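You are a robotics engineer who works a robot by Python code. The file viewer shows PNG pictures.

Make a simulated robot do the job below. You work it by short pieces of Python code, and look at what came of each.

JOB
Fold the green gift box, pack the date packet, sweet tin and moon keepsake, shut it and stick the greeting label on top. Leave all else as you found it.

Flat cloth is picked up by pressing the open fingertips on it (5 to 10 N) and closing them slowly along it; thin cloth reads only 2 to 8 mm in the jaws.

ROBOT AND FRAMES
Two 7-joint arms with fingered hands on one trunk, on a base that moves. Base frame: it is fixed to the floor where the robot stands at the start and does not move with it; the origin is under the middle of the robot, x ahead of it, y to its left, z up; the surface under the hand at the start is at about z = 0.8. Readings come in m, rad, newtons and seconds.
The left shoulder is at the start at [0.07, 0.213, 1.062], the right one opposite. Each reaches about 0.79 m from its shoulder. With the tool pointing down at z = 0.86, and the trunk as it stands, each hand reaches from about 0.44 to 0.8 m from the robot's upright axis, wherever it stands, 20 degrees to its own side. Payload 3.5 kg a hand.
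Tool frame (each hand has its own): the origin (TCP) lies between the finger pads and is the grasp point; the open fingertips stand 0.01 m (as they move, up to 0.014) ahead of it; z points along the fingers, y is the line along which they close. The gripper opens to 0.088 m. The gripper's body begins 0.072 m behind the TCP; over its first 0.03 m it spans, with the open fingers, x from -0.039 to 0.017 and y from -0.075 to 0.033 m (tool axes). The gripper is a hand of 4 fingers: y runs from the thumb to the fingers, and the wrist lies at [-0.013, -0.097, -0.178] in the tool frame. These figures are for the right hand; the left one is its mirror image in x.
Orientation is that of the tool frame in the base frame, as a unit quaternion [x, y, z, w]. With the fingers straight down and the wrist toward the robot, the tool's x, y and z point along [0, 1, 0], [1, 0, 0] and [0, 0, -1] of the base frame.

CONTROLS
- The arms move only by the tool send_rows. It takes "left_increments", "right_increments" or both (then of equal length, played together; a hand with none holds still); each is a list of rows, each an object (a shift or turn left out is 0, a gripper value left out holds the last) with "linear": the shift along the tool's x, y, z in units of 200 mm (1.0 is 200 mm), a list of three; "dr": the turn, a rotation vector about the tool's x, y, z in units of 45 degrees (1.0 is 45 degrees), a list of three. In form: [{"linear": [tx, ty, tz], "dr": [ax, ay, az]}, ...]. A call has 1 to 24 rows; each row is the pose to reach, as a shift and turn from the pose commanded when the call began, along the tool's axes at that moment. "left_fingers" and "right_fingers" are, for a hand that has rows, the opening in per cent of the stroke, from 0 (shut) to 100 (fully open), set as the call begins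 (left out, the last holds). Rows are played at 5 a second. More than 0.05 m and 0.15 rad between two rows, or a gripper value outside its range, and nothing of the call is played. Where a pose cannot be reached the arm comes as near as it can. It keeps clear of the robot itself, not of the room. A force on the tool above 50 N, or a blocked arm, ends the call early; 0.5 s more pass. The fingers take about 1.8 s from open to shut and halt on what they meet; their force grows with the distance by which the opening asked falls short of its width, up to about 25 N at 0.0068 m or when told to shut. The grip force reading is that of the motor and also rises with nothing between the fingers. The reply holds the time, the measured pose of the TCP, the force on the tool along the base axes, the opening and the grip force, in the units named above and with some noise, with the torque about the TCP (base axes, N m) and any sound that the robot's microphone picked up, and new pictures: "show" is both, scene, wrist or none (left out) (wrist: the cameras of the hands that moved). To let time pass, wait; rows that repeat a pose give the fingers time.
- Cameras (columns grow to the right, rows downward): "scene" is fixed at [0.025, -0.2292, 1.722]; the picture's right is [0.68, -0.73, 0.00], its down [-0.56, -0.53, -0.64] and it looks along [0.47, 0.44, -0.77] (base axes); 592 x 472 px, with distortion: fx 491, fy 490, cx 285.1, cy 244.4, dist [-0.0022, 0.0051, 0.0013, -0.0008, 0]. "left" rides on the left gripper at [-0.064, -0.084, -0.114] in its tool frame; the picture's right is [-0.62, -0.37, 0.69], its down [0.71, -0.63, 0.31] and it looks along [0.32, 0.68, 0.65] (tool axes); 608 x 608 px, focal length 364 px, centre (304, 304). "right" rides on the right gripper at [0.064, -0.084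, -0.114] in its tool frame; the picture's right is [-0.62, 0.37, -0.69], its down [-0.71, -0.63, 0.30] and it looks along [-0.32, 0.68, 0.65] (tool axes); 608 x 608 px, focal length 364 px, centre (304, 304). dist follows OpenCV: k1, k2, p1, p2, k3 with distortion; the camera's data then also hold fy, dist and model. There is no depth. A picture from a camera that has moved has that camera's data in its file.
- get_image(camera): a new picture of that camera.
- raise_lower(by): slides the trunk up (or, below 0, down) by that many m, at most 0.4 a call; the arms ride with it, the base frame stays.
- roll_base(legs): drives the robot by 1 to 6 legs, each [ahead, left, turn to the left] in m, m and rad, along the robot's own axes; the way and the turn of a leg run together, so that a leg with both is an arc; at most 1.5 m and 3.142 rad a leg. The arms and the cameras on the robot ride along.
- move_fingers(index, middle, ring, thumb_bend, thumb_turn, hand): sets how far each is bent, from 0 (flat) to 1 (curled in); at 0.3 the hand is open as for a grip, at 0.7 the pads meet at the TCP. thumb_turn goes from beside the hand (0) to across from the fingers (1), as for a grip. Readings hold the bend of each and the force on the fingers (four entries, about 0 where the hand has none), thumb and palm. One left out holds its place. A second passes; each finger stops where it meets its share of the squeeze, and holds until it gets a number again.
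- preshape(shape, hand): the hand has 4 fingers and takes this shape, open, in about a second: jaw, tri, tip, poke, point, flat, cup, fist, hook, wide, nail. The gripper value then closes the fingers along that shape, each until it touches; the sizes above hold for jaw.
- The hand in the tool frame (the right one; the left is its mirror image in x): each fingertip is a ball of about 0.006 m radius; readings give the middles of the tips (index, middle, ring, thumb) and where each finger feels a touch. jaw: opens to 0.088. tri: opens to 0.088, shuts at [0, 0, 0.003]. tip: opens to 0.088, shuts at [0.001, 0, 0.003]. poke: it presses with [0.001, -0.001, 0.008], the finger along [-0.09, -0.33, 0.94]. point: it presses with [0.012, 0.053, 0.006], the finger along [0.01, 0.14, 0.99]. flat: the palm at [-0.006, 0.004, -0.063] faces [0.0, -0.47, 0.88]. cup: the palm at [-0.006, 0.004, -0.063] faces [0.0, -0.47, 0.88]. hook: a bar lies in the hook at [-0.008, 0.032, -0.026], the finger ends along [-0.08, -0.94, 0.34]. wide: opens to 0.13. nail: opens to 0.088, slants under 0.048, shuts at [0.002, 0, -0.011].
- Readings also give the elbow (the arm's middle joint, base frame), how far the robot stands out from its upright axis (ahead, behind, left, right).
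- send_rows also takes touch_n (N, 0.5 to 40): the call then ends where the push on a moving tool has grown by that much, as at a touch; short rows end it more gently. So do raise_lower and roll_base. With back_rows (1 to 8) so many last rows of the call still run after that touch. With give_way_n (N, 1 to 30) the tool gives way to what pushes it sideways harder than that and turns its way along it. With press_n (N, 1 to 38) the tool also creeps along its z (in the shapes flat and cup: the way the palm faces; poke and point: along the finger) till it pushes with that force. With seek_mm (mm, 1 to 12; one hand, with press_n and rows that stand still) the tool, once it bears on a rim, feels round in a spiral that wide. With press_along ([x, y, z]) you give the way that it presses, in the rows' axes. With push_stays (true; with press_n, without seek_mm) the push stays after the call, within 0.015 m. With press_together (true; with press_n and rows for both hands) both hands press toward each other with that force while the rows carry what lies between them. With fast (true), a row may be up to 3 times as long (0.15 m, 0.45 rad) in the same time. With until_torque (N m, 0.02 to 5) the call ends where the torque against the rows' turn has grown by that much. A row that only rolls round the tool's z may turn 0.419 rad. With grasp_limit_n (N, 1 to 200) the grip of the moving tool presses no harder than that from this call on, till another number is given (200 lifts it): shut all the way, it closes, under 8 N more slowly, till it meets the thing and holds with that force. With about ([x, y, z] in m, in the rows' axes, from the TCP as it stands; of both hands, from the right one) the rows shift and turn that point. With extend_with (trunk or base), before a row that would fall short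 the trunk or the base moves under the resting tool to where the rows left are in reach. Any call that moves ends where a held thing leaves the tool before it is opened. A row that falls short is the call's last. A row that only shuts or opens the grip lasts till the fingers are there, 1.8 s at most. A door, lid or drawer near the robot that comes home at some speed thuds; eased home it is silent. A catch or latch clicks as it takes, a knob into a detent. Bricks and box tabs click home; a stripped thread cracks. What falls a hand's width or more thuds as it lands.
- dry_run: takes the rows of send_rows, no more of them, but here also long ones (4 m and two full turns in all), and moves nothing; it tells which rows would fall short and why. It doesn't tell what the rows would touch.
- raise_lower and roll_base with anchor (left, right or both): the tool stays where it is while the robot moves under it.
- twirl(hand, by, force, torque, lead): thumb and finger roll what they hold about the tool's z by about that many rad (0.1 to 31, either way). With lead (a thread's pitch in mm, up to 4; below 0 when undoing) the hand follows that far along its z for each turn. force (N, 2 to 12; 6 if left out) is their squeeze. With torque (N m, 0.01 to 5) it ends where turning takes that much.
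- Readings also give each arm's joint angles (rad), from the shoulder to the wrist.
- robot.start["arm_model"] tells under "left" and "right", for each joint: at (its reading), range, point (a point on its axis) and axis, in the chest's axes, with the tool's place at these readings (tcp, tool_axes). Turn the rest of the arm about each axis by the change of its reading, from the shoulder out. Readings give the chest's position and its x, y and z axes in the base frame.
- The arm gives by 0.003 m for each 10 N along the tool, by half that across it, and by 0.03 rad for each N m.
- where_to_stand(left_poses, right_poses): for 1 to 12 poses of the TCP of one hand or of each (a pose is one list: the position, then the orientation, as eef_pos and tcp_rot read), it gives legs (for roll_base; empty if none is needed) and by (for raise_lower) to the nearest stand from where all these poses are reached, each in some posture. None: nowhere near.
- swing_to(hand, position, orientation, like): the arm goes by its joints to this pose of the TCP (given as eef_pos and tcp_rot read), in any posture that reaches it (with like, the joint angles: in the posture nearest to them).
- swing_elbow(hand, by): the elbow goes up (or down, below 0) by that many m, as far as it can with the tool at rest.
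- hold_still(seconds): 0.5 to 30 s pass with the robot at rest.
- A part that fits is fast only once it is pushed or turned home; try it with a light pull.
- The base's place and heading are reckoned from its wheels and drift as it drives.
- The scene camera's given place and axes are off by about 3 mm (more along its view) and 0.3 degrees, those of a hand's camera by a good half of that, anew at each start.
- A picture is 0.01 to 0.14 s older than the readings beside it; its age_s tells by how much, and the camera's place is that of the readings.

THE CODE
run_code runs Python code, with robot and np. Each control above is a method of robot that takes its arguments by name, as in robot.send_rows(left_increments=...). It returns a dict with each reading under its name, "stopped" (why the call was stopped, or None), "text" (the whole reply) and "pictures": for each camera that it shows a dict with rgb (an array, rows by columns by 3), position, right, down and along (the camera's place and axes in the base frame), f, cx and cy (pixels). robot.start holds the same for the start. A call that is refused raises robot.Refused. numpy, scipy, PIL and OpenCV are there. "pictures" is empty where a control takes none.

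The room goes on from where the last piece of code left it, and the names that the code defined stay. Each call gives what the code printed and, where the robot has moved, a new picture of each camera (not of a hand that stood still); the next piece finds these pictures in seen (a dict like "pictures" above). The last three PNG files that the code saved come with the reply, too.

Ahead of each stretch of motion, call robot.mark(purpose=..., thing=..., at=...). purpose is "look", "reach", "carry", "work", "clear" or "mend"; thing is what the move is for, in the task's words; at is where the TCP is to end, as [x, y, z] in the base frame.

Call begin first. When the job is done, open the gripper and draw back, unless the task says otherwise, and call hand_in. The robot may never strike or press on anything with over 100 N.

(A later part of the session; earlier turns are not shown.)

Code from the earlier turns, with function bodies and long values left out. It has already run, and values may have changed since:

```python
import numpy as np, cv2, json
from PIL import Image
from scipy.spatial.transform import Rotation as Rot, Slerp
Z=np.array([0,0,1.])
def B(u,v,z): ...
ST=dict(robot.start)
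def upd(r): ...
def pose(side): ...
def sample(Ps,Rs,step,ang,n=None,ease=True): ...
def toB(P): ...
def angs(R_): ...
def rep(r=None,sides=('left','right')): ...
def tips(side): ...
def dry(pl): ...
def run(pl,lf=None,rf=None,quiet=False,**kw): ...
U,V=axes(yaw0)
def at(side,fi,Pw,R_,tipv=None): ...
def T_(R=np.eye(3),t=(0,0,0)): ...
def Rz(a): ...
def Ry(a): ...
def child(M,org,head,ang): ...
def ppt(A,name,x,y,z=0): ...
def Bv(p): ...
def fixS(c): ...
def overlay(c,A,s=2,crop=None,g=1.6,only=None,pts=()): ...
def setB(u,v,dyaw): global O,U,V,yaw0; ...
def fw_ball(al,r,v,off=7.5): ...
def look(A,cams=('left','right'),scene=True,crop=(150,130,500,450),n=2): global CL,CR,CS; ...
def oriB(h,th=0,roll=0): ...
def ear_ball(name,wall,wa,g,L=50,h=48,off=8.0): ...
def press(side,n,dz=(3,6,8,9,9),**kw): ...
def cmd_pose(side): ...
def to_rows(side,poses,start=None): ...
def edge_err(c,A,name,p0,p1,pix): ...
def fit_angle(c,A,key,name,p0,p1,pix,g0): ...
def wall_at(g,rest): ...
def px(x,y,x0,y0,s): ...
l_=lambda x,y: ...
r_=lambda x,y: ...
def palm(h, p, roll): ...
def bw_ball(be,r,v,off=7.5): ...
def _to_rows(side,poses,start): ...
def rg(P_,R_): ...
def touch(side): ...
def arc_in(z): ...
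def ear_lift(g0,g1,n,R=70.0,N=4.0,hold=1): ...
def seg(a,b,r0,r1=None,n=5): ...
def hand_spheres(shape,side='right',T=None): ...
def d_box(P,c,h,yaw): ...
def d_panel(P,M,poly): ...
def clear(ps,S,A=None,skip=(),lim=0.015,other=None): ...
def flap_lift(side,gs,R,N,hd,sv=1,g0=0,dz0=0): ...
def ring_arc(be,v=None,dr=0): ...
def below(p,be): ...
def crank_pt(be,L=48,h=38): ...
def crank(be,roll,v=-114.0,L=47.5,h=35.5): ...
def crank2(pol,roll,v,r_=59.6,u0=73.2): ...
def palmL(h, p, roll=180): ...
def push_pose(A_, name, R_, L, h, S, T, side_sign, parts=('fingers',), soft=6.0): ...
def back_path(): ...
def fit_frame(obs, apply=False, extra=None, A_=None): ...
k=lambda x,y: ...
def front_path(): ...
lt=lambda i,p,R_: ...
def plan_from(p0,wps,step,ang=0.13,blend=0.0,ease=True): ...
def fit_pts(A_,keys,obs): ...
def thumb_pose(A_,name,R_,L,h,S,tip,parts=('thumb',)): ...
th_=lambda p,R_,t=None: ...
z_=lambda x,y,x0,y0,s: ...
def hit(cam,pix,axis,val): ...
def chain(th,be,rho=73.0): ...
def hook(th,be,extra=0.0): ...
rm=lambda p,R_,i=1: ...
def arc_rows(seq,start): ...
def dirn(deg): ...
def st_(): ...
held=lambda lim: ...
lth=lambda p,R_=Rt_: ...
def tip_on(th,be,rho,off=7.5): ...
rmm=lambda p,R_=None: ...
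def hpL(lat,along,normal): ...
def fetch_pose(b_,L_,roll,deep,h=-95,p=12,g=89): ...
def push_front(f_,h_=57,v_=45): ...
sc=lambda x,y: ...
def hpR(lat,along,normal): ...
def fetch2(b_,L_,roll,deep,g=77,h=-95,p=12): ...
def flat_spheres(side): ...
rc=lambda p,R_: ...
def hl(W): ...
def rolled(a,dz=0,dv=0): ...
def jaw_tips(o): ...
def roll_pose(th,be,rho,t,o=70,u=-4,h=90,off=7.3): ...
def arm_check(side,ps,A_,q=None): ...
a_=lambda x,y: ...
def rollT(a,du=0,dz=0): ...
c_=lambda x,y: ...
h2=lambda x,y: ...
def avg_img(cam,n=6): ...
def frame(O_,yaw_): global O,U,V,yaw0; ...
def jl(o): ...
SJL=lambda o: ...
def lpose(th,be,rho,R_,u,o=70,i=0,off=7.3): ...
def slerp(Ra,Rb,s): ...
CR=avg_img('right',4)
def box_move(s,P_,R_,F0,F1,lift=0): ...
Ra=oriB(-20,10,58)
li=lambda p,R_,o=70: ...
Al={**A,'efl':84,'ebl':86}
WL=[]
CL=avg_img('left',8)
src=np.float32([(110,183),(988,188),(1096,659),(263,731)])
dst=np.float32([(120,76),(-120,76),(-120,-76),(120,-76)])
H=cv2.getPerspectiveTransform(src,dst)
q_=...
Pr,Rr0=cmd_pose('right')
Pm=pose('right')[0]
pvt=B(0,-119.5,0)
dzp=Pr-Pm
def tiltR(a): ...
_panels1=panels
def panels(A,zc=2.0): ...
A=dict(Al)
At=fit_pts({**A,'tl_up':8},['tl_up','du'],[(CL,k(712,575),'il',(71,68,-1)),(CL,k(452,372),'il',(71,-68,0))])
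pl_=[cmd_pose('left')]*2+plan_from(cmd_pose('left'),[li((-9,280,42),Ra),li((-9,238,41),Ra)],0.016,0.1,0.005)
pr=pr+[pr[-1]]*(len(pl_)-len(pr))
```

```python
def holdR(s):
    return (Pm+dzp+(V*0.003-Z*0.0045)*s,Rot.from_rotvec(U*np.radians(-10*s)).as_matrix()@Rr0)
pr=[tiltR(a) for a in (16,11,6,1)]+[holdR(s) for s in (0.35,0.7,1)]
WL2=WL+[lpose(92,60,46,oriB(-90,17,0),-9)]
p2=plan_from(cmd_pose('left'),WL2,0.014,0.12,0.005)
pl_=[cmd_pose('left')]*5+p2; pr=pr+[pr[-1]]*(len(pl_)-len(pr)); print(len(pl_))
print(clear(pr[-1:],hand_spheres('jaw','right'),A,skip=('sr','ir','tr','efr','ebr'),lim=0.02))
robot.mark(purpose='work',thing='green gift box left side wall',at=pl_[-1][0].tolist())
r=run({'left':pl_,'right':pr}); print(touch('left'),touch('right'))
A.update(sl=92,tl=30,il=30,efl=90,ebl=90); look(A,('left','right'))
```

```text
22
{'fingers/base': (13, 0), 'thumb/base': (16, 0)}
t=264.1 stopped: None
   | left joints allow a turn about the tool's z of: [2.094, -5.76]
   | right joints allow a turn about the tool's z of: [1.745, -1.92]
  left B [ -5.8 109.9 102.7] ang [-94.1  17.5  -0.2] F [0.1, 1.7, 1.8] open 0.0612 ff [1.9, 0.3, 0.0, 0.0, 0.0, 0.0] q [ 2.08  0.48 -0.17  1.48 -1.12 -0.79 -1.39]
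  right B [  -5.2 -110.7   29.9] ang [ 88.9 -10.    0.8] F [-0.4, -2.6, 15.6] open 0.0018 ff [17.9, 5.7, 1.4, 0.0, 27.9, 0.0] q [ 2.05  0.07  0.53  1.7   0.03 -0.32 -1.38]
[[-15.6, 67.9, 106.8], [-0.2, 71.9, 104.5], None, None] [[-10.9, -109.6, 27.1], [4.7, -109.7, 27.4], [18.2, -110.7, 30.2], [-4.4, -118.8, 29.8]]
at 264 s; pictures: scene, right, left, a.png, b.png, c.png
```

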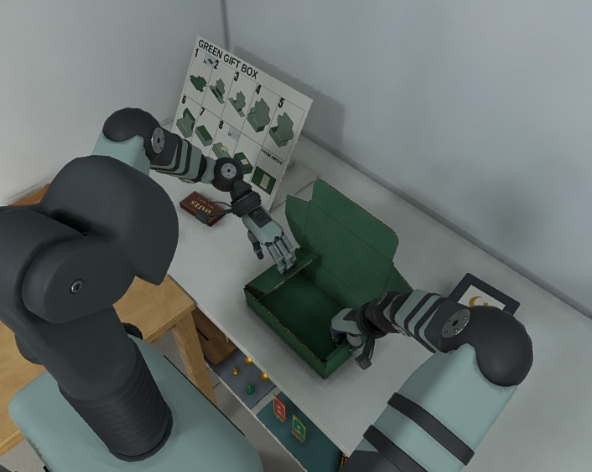

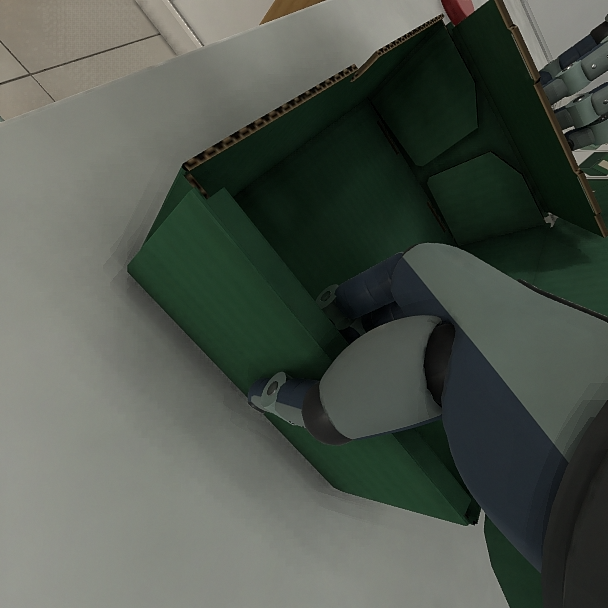

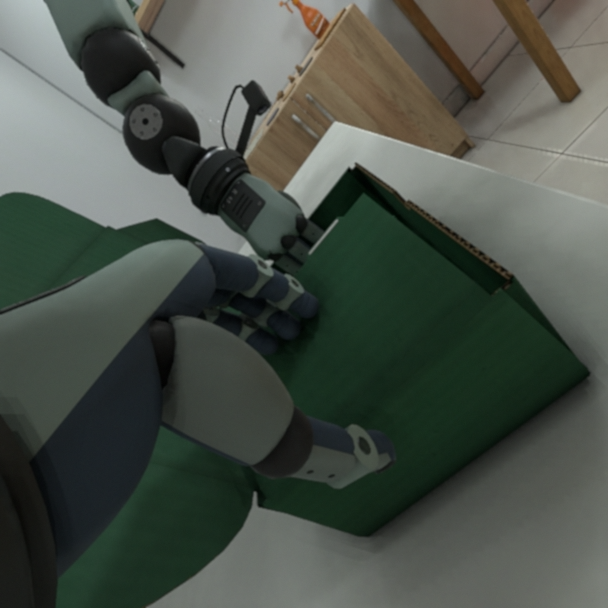

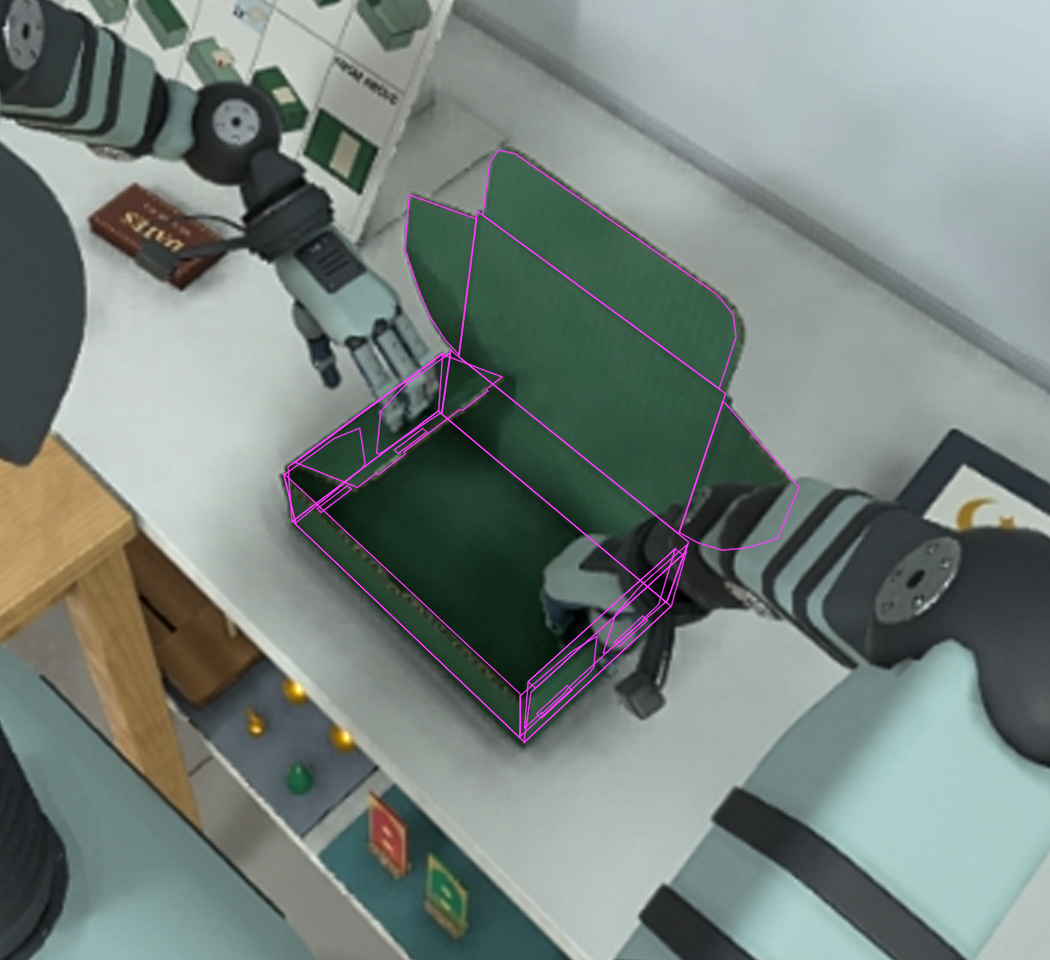

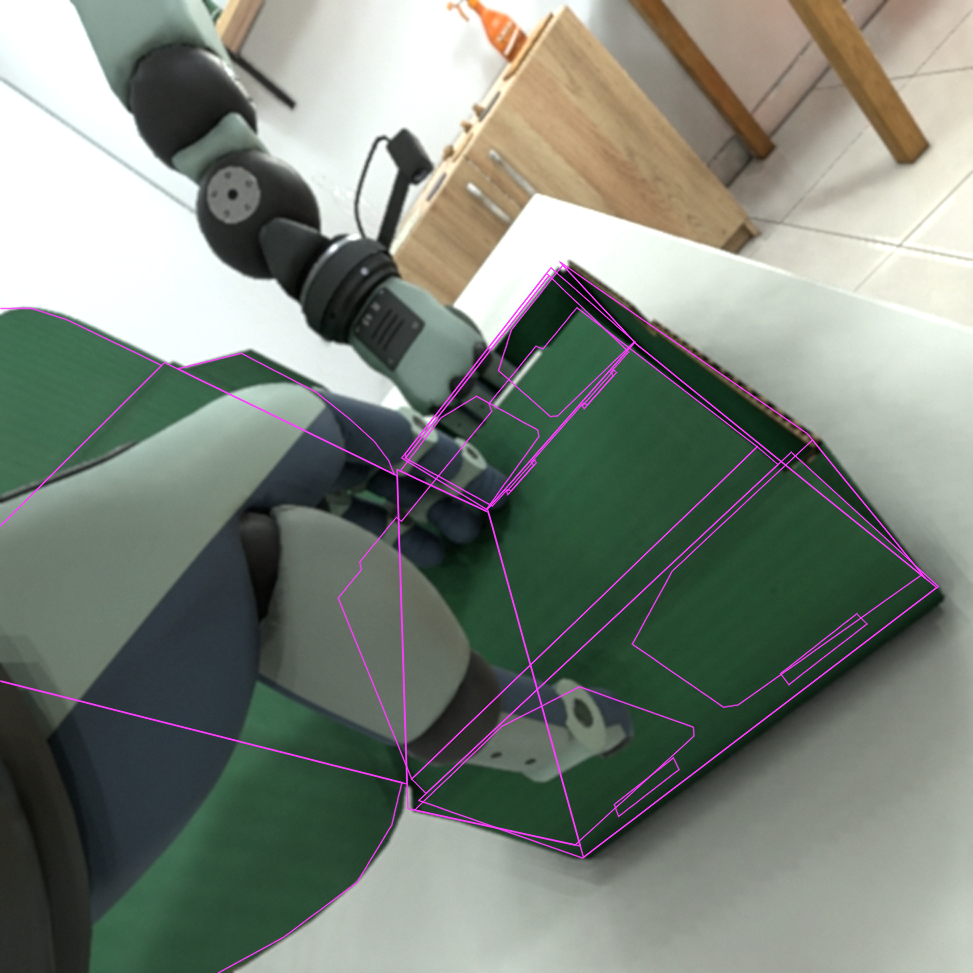

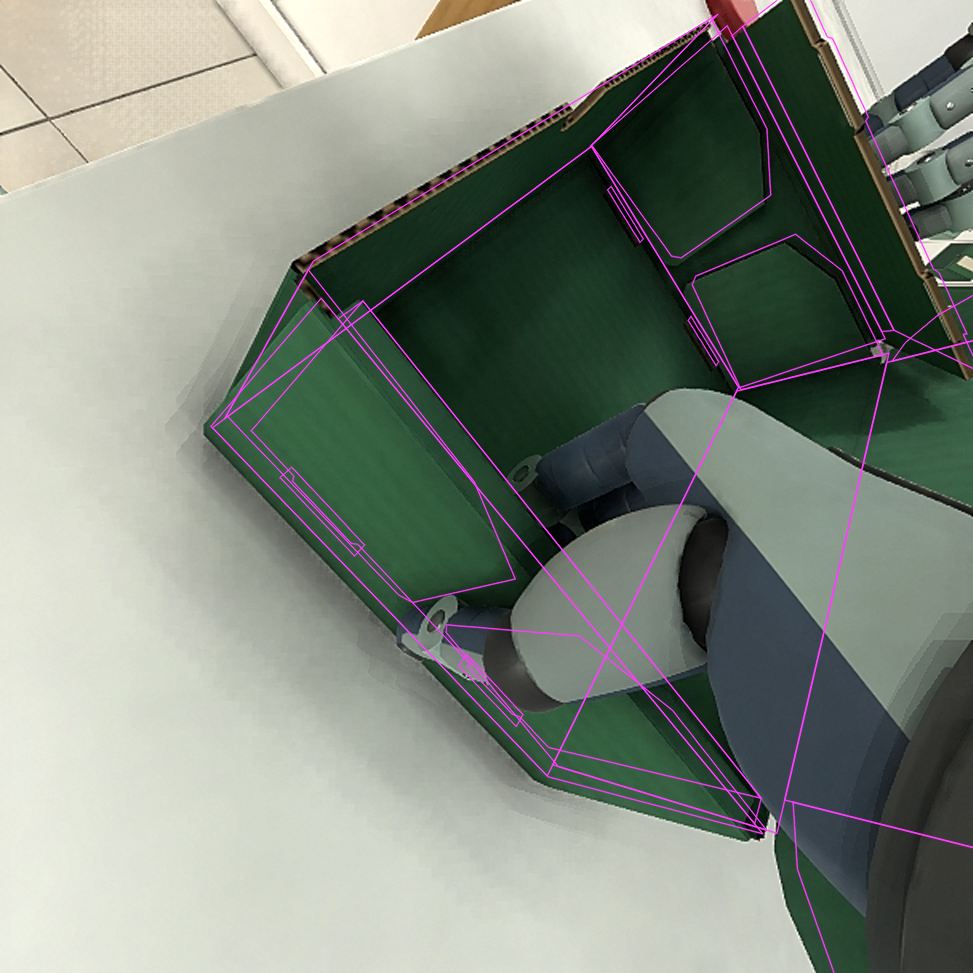

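```python
seq3=[(92,80,46,12),(92,100,46,7),(92,120,46,2),(91,138,46,-3),(90,155,47,-8),(90,168,48,-11),(90,180,49,-12)]
W3=[lpose(*s[:3],oriB(-90,s[3],0),-9) for s in seq3]
for s,P in zip(seq3,W3):
    print(s,np.round(toB(P[0]),1),[np.round(toB(P[0]+P[1]@t/1000)).tolist() for t in jl(70)[[0,3]]],clear([P],SJL(70),{**A,'sl':s[0],'tl':s[1]/2,'il':s[1]/2},lim=0.012,other=(hand_spheres('jaw','right'),pose('right'))))
p3=plan_from(cmd_pose('left'),W3,0.011,0.1,0.005); print(len(p3),dry({'left':p3})[:100])
```

```text
(92, 80, 46, 12) [ -4.  103.1  88.7] [[-9.0, 67.0, 93.0], [-4.0, 139.0, 79.0]] {'fingers/il': (1, 0)}
(92, 100, 46, 7) [ -4.  100.7  75. ] [[-9.0, 64.0, 76.0], [-4.0, 137.0, 68.0]] {'fingers/il': (1, 0)}
(92, 120, 46, 2) [ -4.  103.7  61.5] [[-9.0, 68.0, 60.0], [-4.0, 141.0, 58.0]] {'fingers/il': (1, 0)}
(91, 138, 46, -3) [ -4.  111.5  52.1] [[-9.0, 76.0, 47.0], [-4.0, 149.0, 52.0]] {'fingers/il': (1, 0)}
(90, 155, 47, -8) [ -4.  121.2  44.8] [[-9.0, 86.0, 37.0], [-4.0, 158.0, 48.0]] {'fingers/il': (0, 0)}
(90, 168, 48, -11) [ -4.  130.   40.1] [[-9.0, 95.0, 30.0], [-4.0, 167.0, 45.0]] {'fingers/il': (0, 0)}
(90, 180, 49, -12) [ -4.  139.6  36.4] [[-9.0, 105.0, 26.0], [-4.0, 176.0, 42.0]] {'body/tl': (11, 0), 'body/il': (11, 0), 'fingers/efl': (2, 0), 'fingers/ebl': (3, 0), 'fingers/sl': (6, 0), 'fingers/tl': (8, 0), 'fingers/il': (0, 0)}
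9 every row is in reach
left fingertips at the last pose, as now bent (base frame): [[0.458, 0.212, 0.
at 264 s; pictures: scene
```

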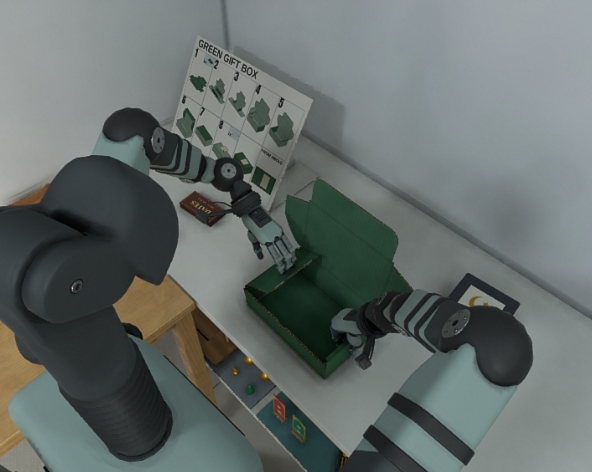

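```python
p3=plan_from(cmd_pose('left'),W3,0.009,0.1,0.005)+[W3[-1]]
n=len(p3); Rn_=(Pm+dzp-Z*0.003,Rr0); H1=holdR(1)
pr=[(H1[0]+(Rn_[0]-H1[0])*s,slerp(H1[1],Rr0,s*0.7)) for s in np.clip((np.arange(n)-1)/6,0,1)]
robot.mark(purpose='work',thing='green gift box left side wall',at=p3[-1][0].tolist())
r=run({'left':p3,'right':pr}); print(touch('left'),touch('right'),ST['left_fingertips'])
A.update(sl=90,tl=88,il=88); look(A,('left','right'))
```

```text
t=267.0 stopped: None
   | left joints allow a turn about the tool's z of: [1.92, -2.094]
   | right joints allow a turn about the tool's z of: [2.269, -2.269]
  left B [ -2. 132.  41.] ang [-94.2 -11.4   0.4] F [-1.2, -11.7, 8.0] open 0.0628 ff [4.9, 6.3, 2.0, 0.0, 0.0, 0.0] q [ 2.11  0.09 -0.37  1.64 -0.81 -0.5  -1.53]
  right B [  -4.  -113.8   31.8] ang [89.5 -2.8  0.9] F [-1.9, 4.5, 11.2] open 0.0022 ff [18.3, 7.3, 2.9, 0.0, 24.1, 0.0] q [ 2.01  0.16  0.52  1.72 -0.06 -0.31 -1.45]
[[-6.6, 96.5, 29.4], [6.2, 96.7, 29.0], [21.1, 98.5, 32.1], None] [[-9.5, -111.2, 28.4], [4.0, -111.0, 28.7], [18.9, -111.6, 31.2], [-3.7, -120.9, 29.7]] [[-0.0052, 0.04, 0.0037], [0.009, 0.0403, 0.0035], [0.0227, 0.0388, -0.0004], [-0.0001, -0.0376, 0.0025]]
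at 267 s; pictures: scene, right, left, a.png, b.png, c.png
```

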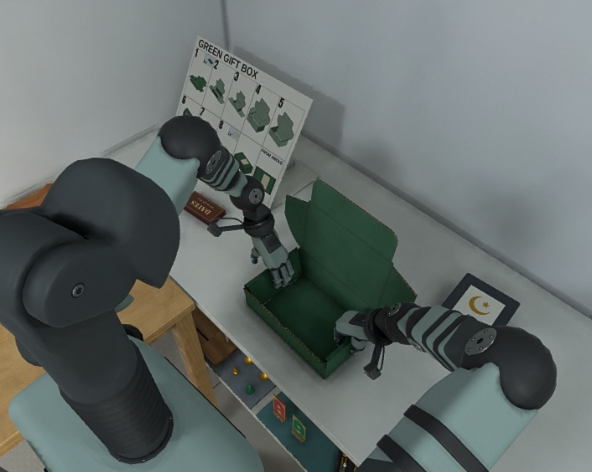

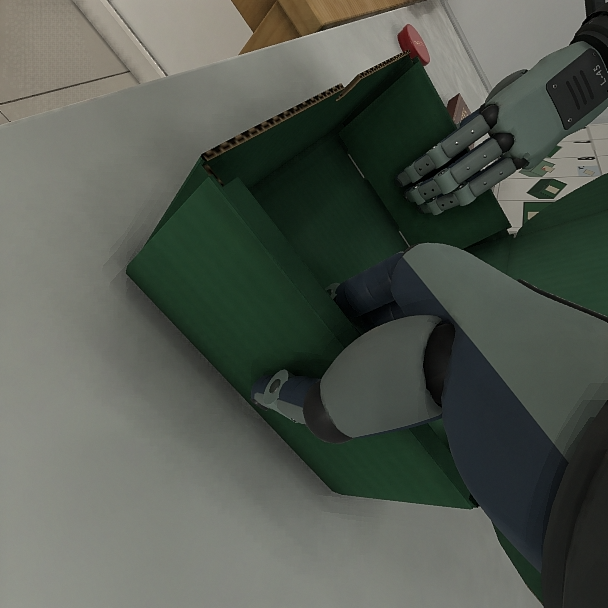

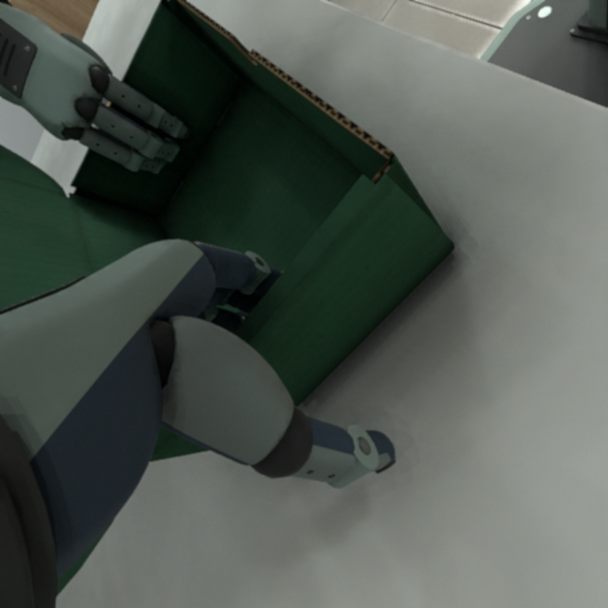

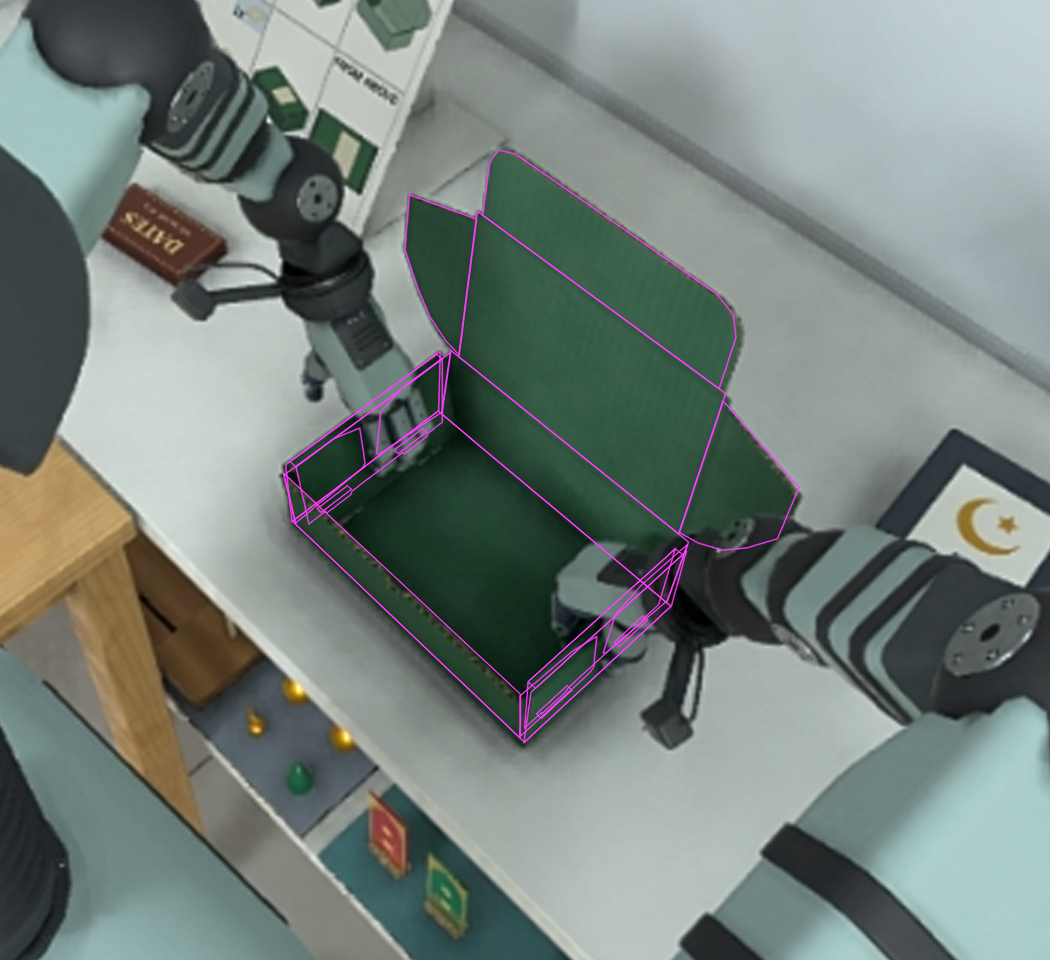

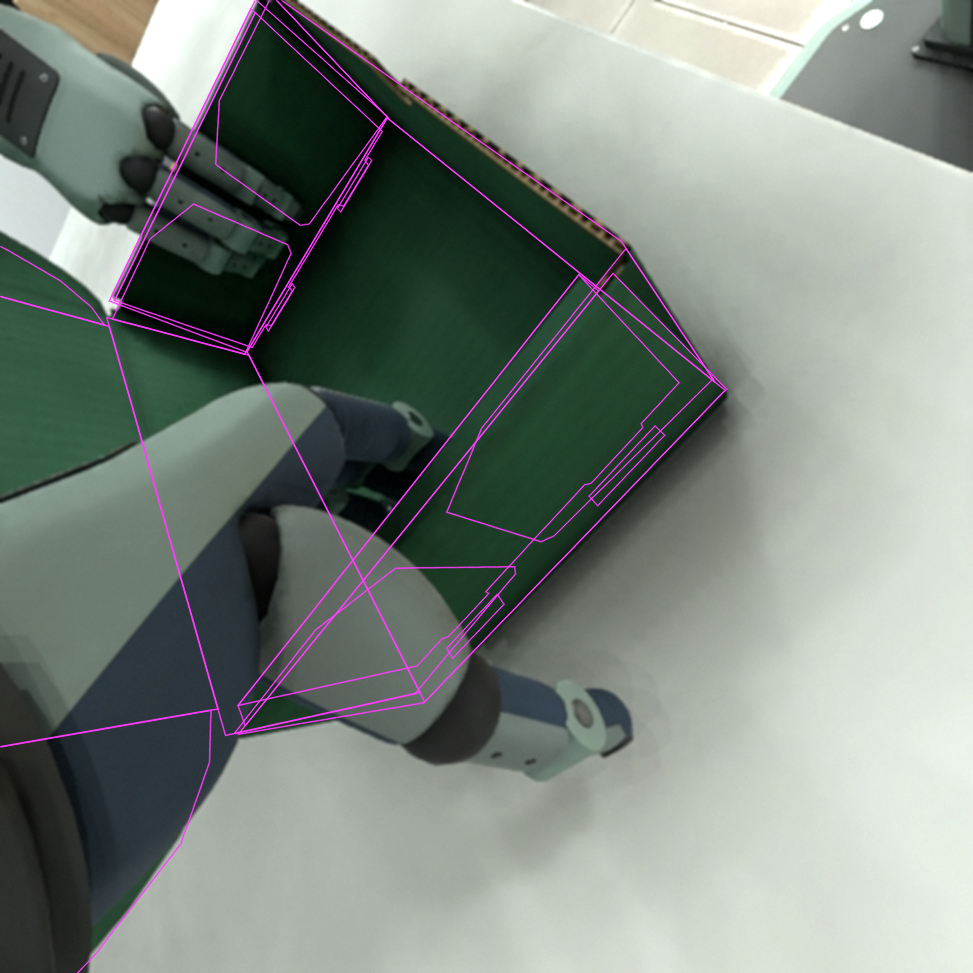

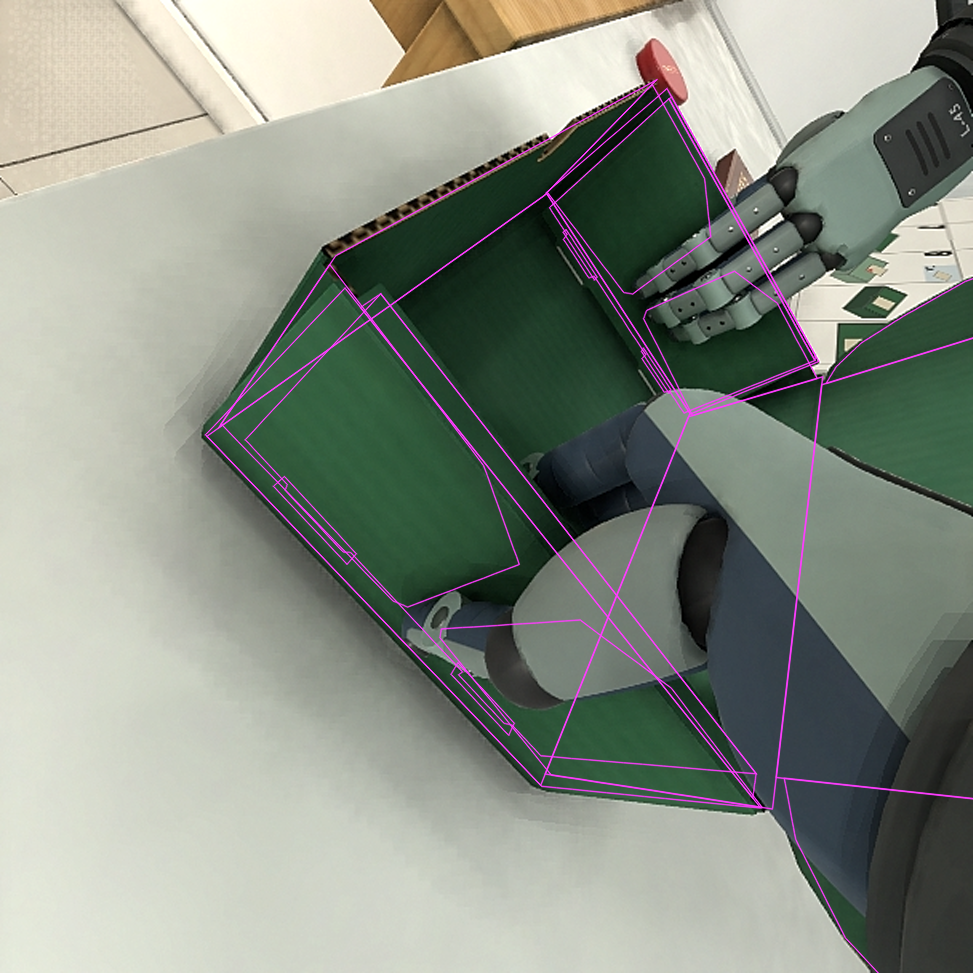

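```python
Pc,Rc=cmd_pose('left'); print(np.round(toB(Pc),1))
rows=[(Pc+Z*d/1000,Rc) for d in (2.5,5,6,6,6,6,6,6,6)]
robot.mark(purpose='work',thing='green gift box left side wall',at=(Pc+V*0.015).tolist())
r=run({'left':rows},press_n=20,press_along=(Rc.T@V).tolist(),push_stays=True); rep(None,('right',)); print(touch('left'),touch('right'),np.round(toB(cmd_pose('left')[0]),1))
look(A,('left','right'),scene=False)
Image.fromarray(overlay(CR,A,5,(300,40,530,280),3.0,only=['none'])).save('c.png')
```

```text
[ -1.9 134.1  38.3]
t=269.3 stopped: None
   | left joints allow a turn about the tool's z of: [1.92, -2.094]
  left B [ -3.7 146.6  41.3] ang [-94.2 -11.8   0.1] F [-1.1, -13.1, -1.6] open 0.0599 ff [5.9, 6.1, 1.5, 0.1, 0.0, 0.0] q [ 2.12  0.1  -0.39  1.63 -0.82 -0.52 -1.54]
  right B [  -4.  -109.2   32.2] ang [89.8 -2.8  0.7] F [1.5, 11.3, 9.9] open 0.0024 ff [19.9, 8.9, 4.8, 0.1, 21.9, 0.0] q [ 2.01  0.16  0.52  1.72 -0.07 -0.3  -1.45]
[[-8.7, 116.1, 32.1], [5.9, 116.7, 30.9], [19.4, 116.0, 33.5], None] [[-8.9, -105.5, 29.4], [5.7, -106.0, 28.9], [17.8, -105.8, 32.5], [-2.4, -115.3, 31.0]] [ -3.6 148.7  41.4]
at 269 s; pictures: scene, right, left, a.png, b.png, c.png
```

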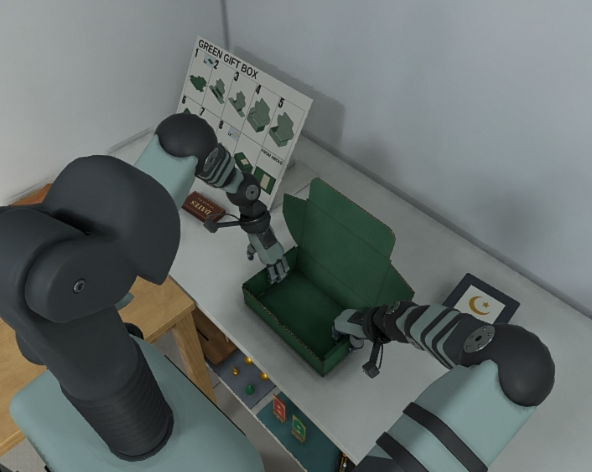

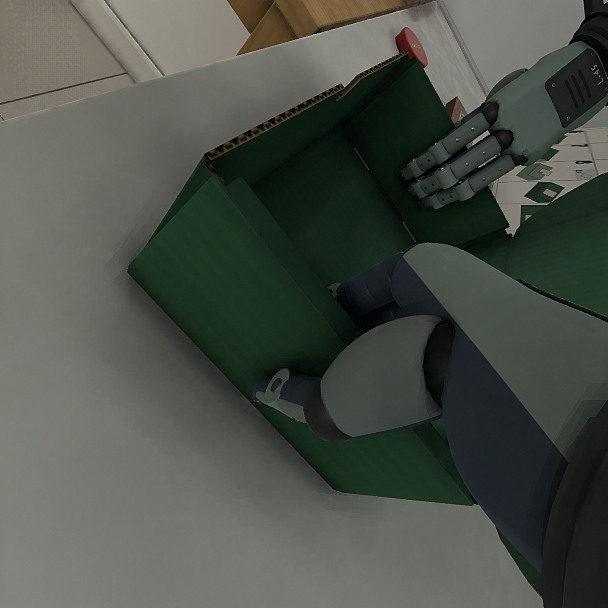

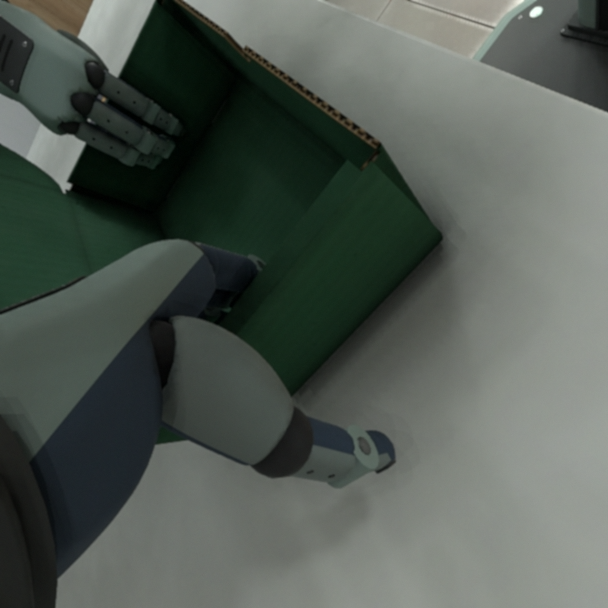

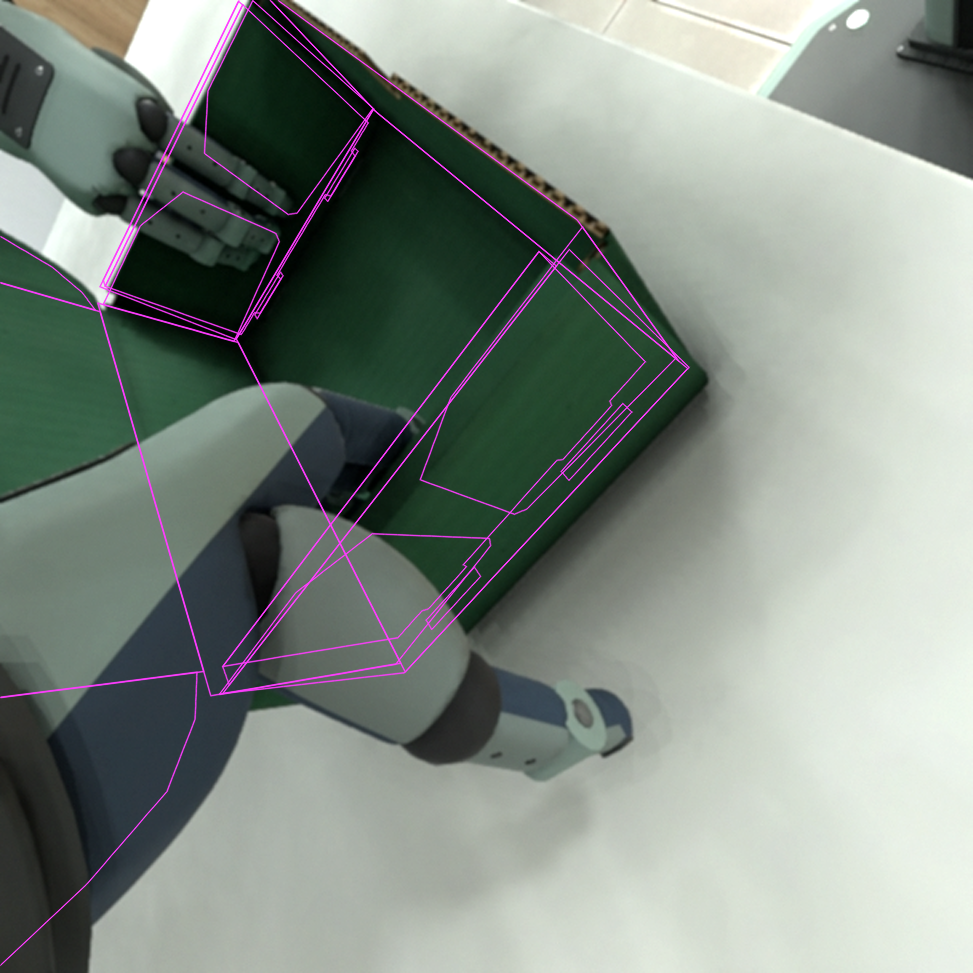

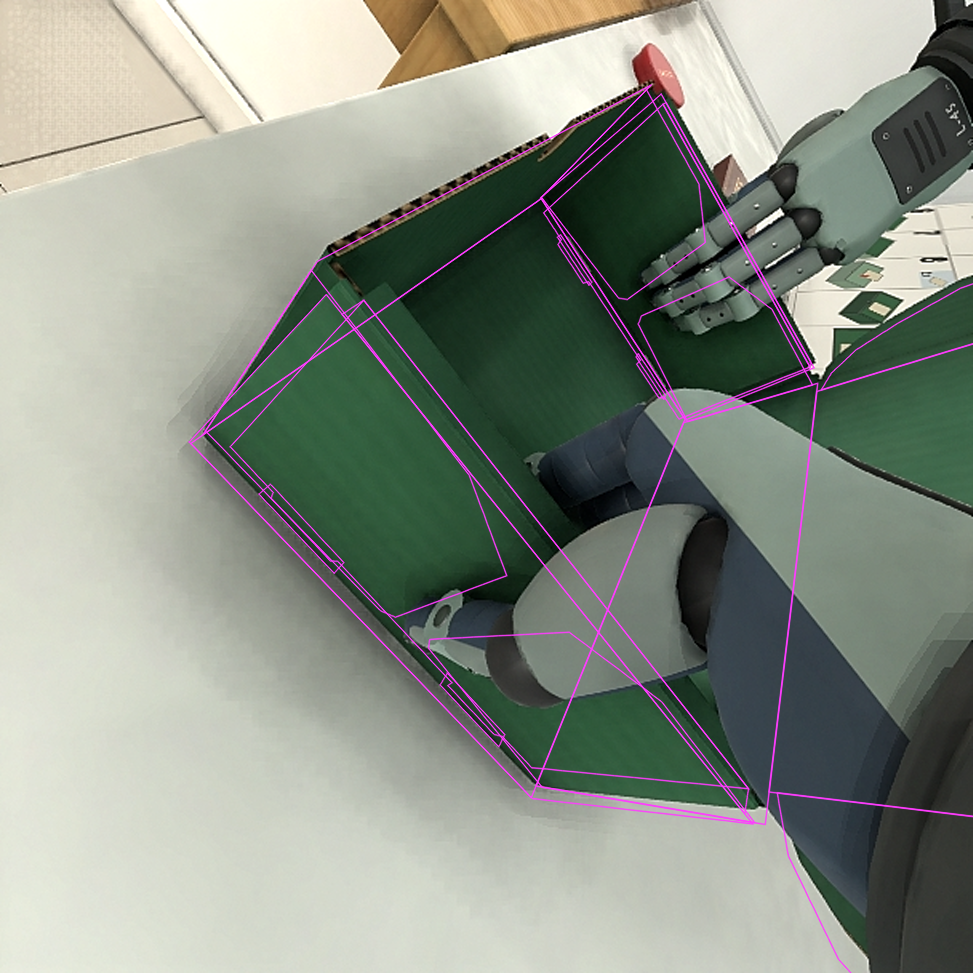

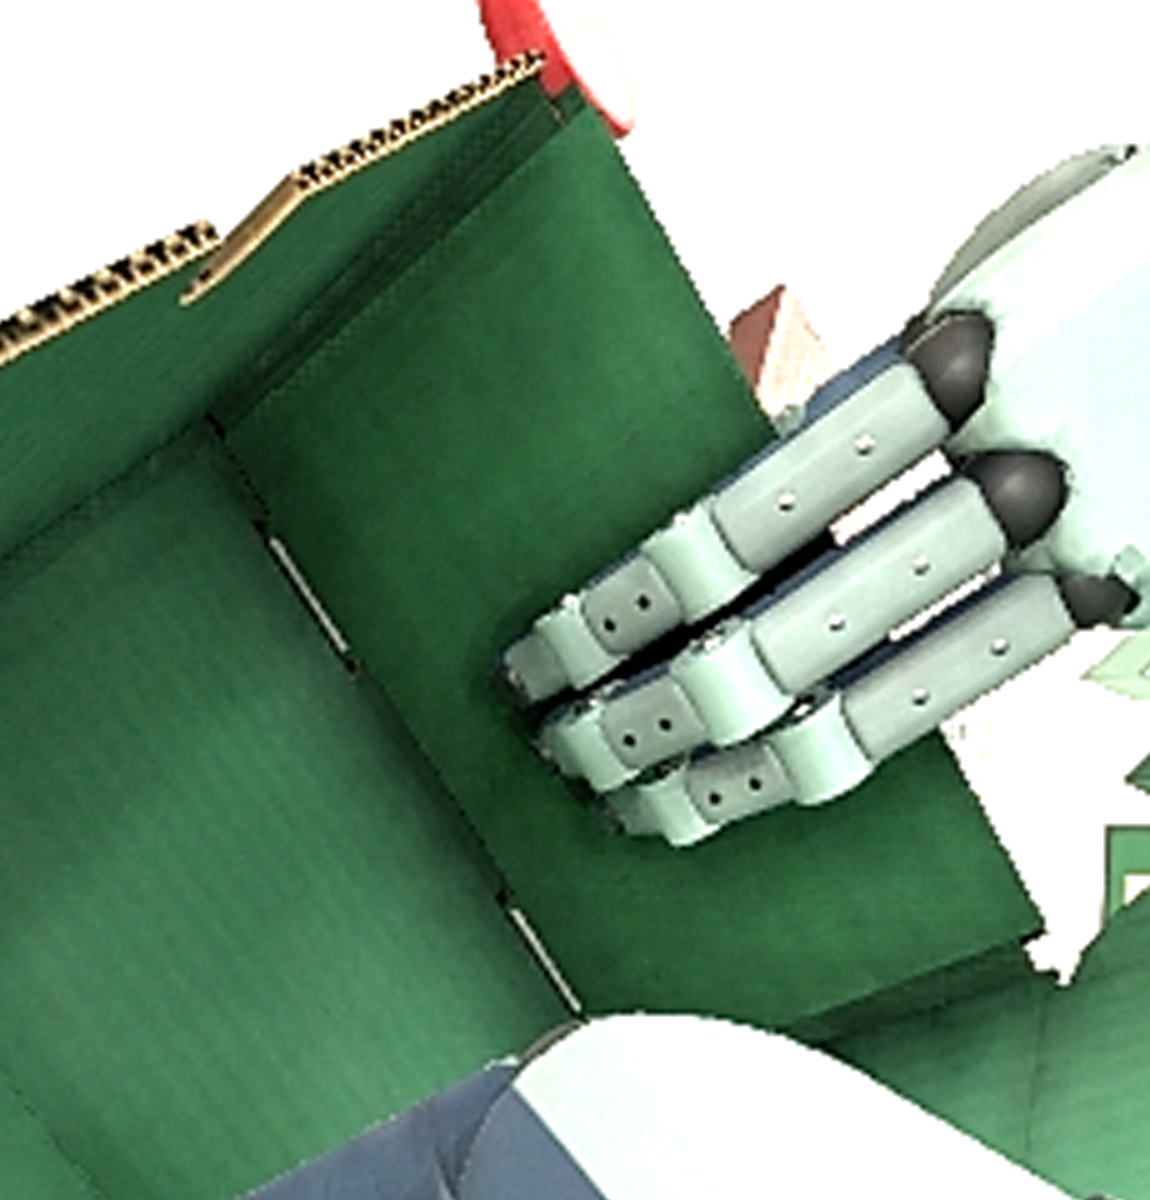

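```python
Pc,Rc=cmd_pose('left')
rows=[(Pc-Z*d/1000,Rc) for d in (2,4.5,7,8.5,8.5,8.5)]
robot.mark(purpose='work',thing='green gift box left side wall',at=rows[-1][0].tolist())
r=run({'left':rows},press_n=18,press_along=(Rc.T@V).tolist(),push_stays=True); rep(None,('right',)); print(touch('left'),touch('right'),np.round(toB(cmd_pose('left')[0]),1))
CR=avg_img('right',4); Image.fromarray(overlay(CR,A,5,(300,40,530,280),3.0,only=['none'])).save('c.png')
```

```text
t=271.0 stopped: None
   | left joints allow a turn about the tool's z of: [1.92, -5.585]
  left B [ -2.8 148.5  38.7] ang [-94.3 -11.1   0.3] F [-2.2, -16.4, 8.8] open 0.0605 ff [7.5, 8.0, 1.1, 0.0, 0.1, 0.0] q [ 2.1   0.12 -0.39  1.61 -0.83 -0.52 -1.55]
  right B [  -4.7 -109.1   30.9] ang [89.9 -2.5  0.7] F [1.1, 12.8, 10.0] open 0.0024 ff [18.4, 10.6, 5.0, 0.0, 21.2, 0.0] q [ 2.01  0.15  0.52  1.72 -0.07 -0.31 -1.45]
[[-8.4, 115.8, 27.7], [5.9, 115.0, 29.1], [20.6, 116.5, 30.3], None] [[-9.2, -105.6, 27.3], [4.6, -105.1, 26.8], [18.0, -105.1, 30.8], [-2.5, -114.3, 28.9]] [ -2.6 151.3  35.6]
at 271 s; pictures: scene, left, c.png
```

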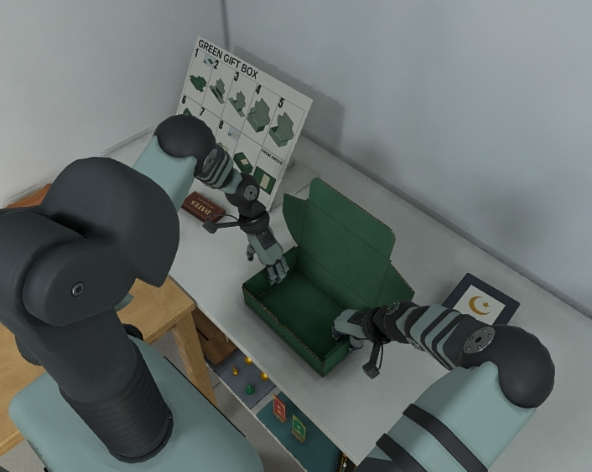

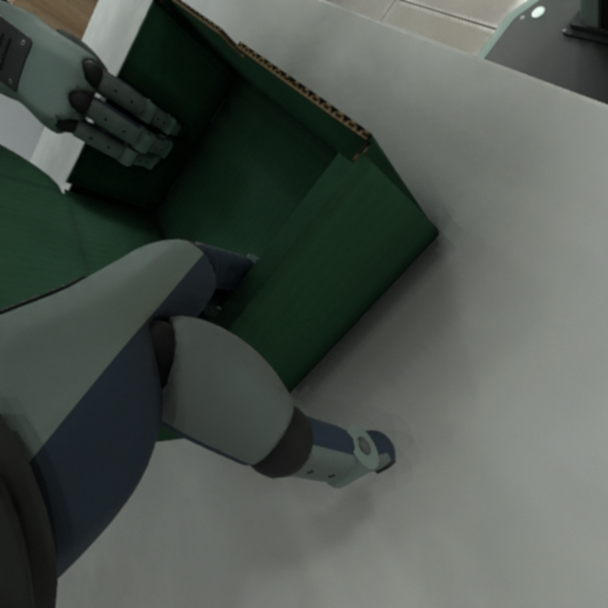

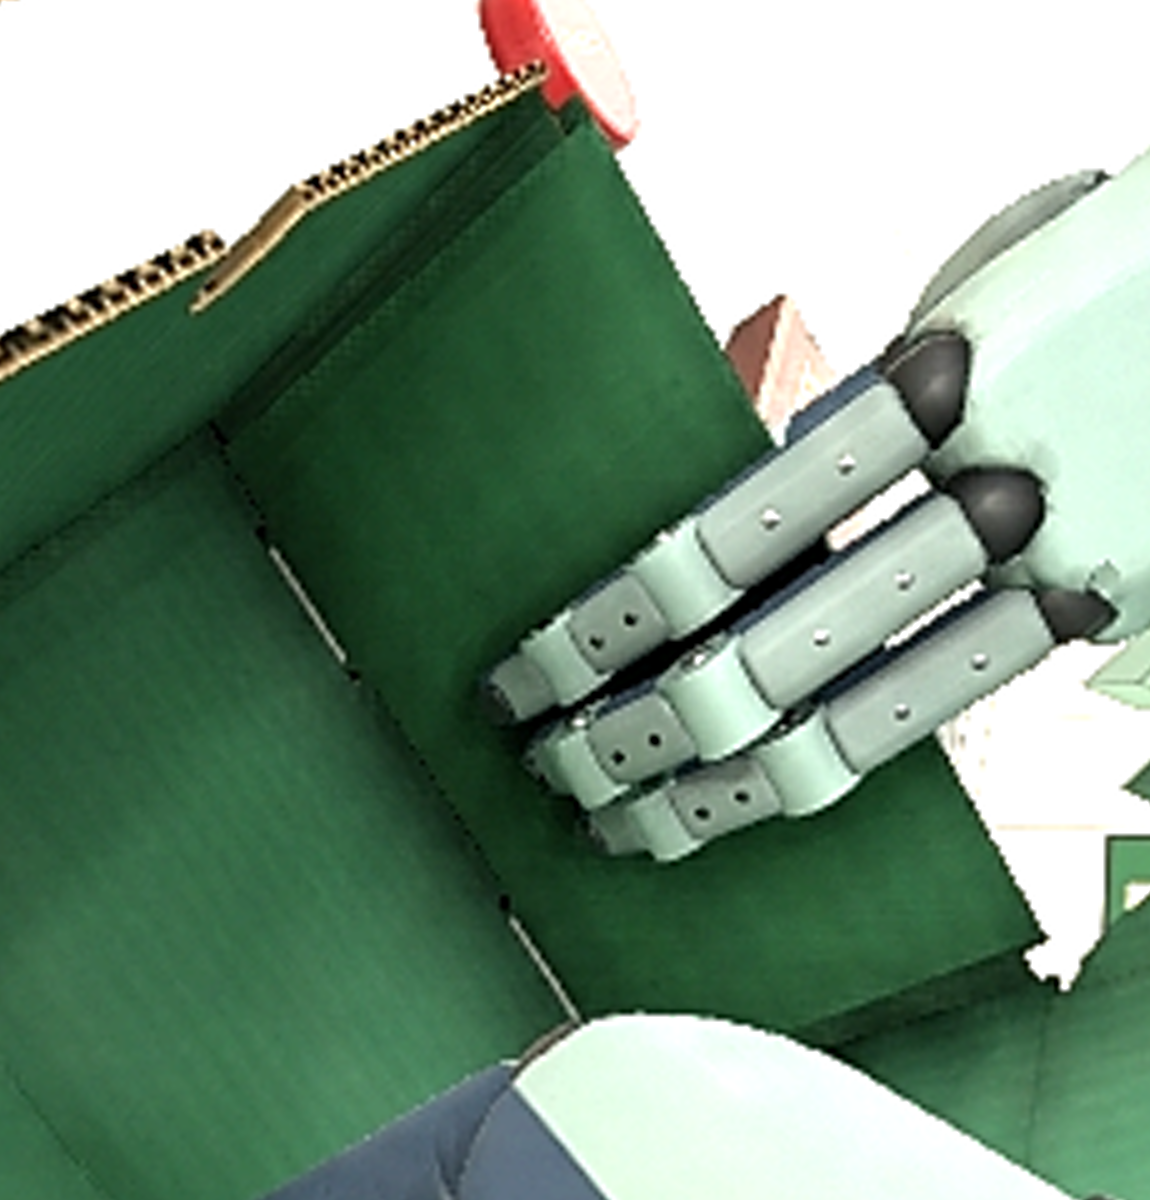

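```python
Rt=oriB(-90,4,0); Pl,Rl=pose('left')
wl=[(Pl-V*0.011+Z*0.002,Rl),li((-9,98,60),oriB(-90,-6,0)),li((-9,101,86),oriB(-90,1,0)),li((-9,114,89),Rt)]
p_=plan_from(pose('left'),wl,0.014,0.1,0.005)
robot.mark(purpose='work',thing='green gift box left side wall',at=p_[-1][0].tolist())
r=run({'left':p_}); rep(None,('right',)); print(touch('right'),[np.round(toB(t),1).tolist() for t in tips('left')])
look(A,('left','right'),scene=False); Image.fromarray(overlay(CR,A,5,(300,40,530,280),3.0,only=['none'])).save('c.png')
```

```text
t=272.7 stopped: None
   | left joints allow a turn about the tool's z of: [2.094, -5.76]
  left B [ -3.  150.3  83.4] ang [-93.6   1.7  -0.3] F [-0.7, -20.4, -9.0] open 0.0619 ff [15.8, 2.9, 0.9, 0.0, 0.0, 0.0] q [ 2.16  0.32 -0.34  1.54 -0.98 -0.71 -1.48]
  right B [  -5.  -104.6   32.2] ang [90.1 -1.8  0.6] F [1.8, 21.0, 9.0] open 0.0025 ff [21.1, 13.8, 6.2, 0.1, 19.4, 0.1] q [ 2.01  0.16  0.53  1.72 -0.08 -0.3  -1.45]
[[-9.7, -98.3, 27.7], [1.8, -97.3, 25.0], [18.0, -98.6, 31.5], [-4.7, -107.5, 31.1]] [[-7.9, 110.2, 82.0], [7.1, 113.5, 80.5], [20.3, 111.3, 84.7], [-3.3, 187.8, 79.8]]
at 273 s; pictures: scene, right, left, a.png, b.png, c.png
```

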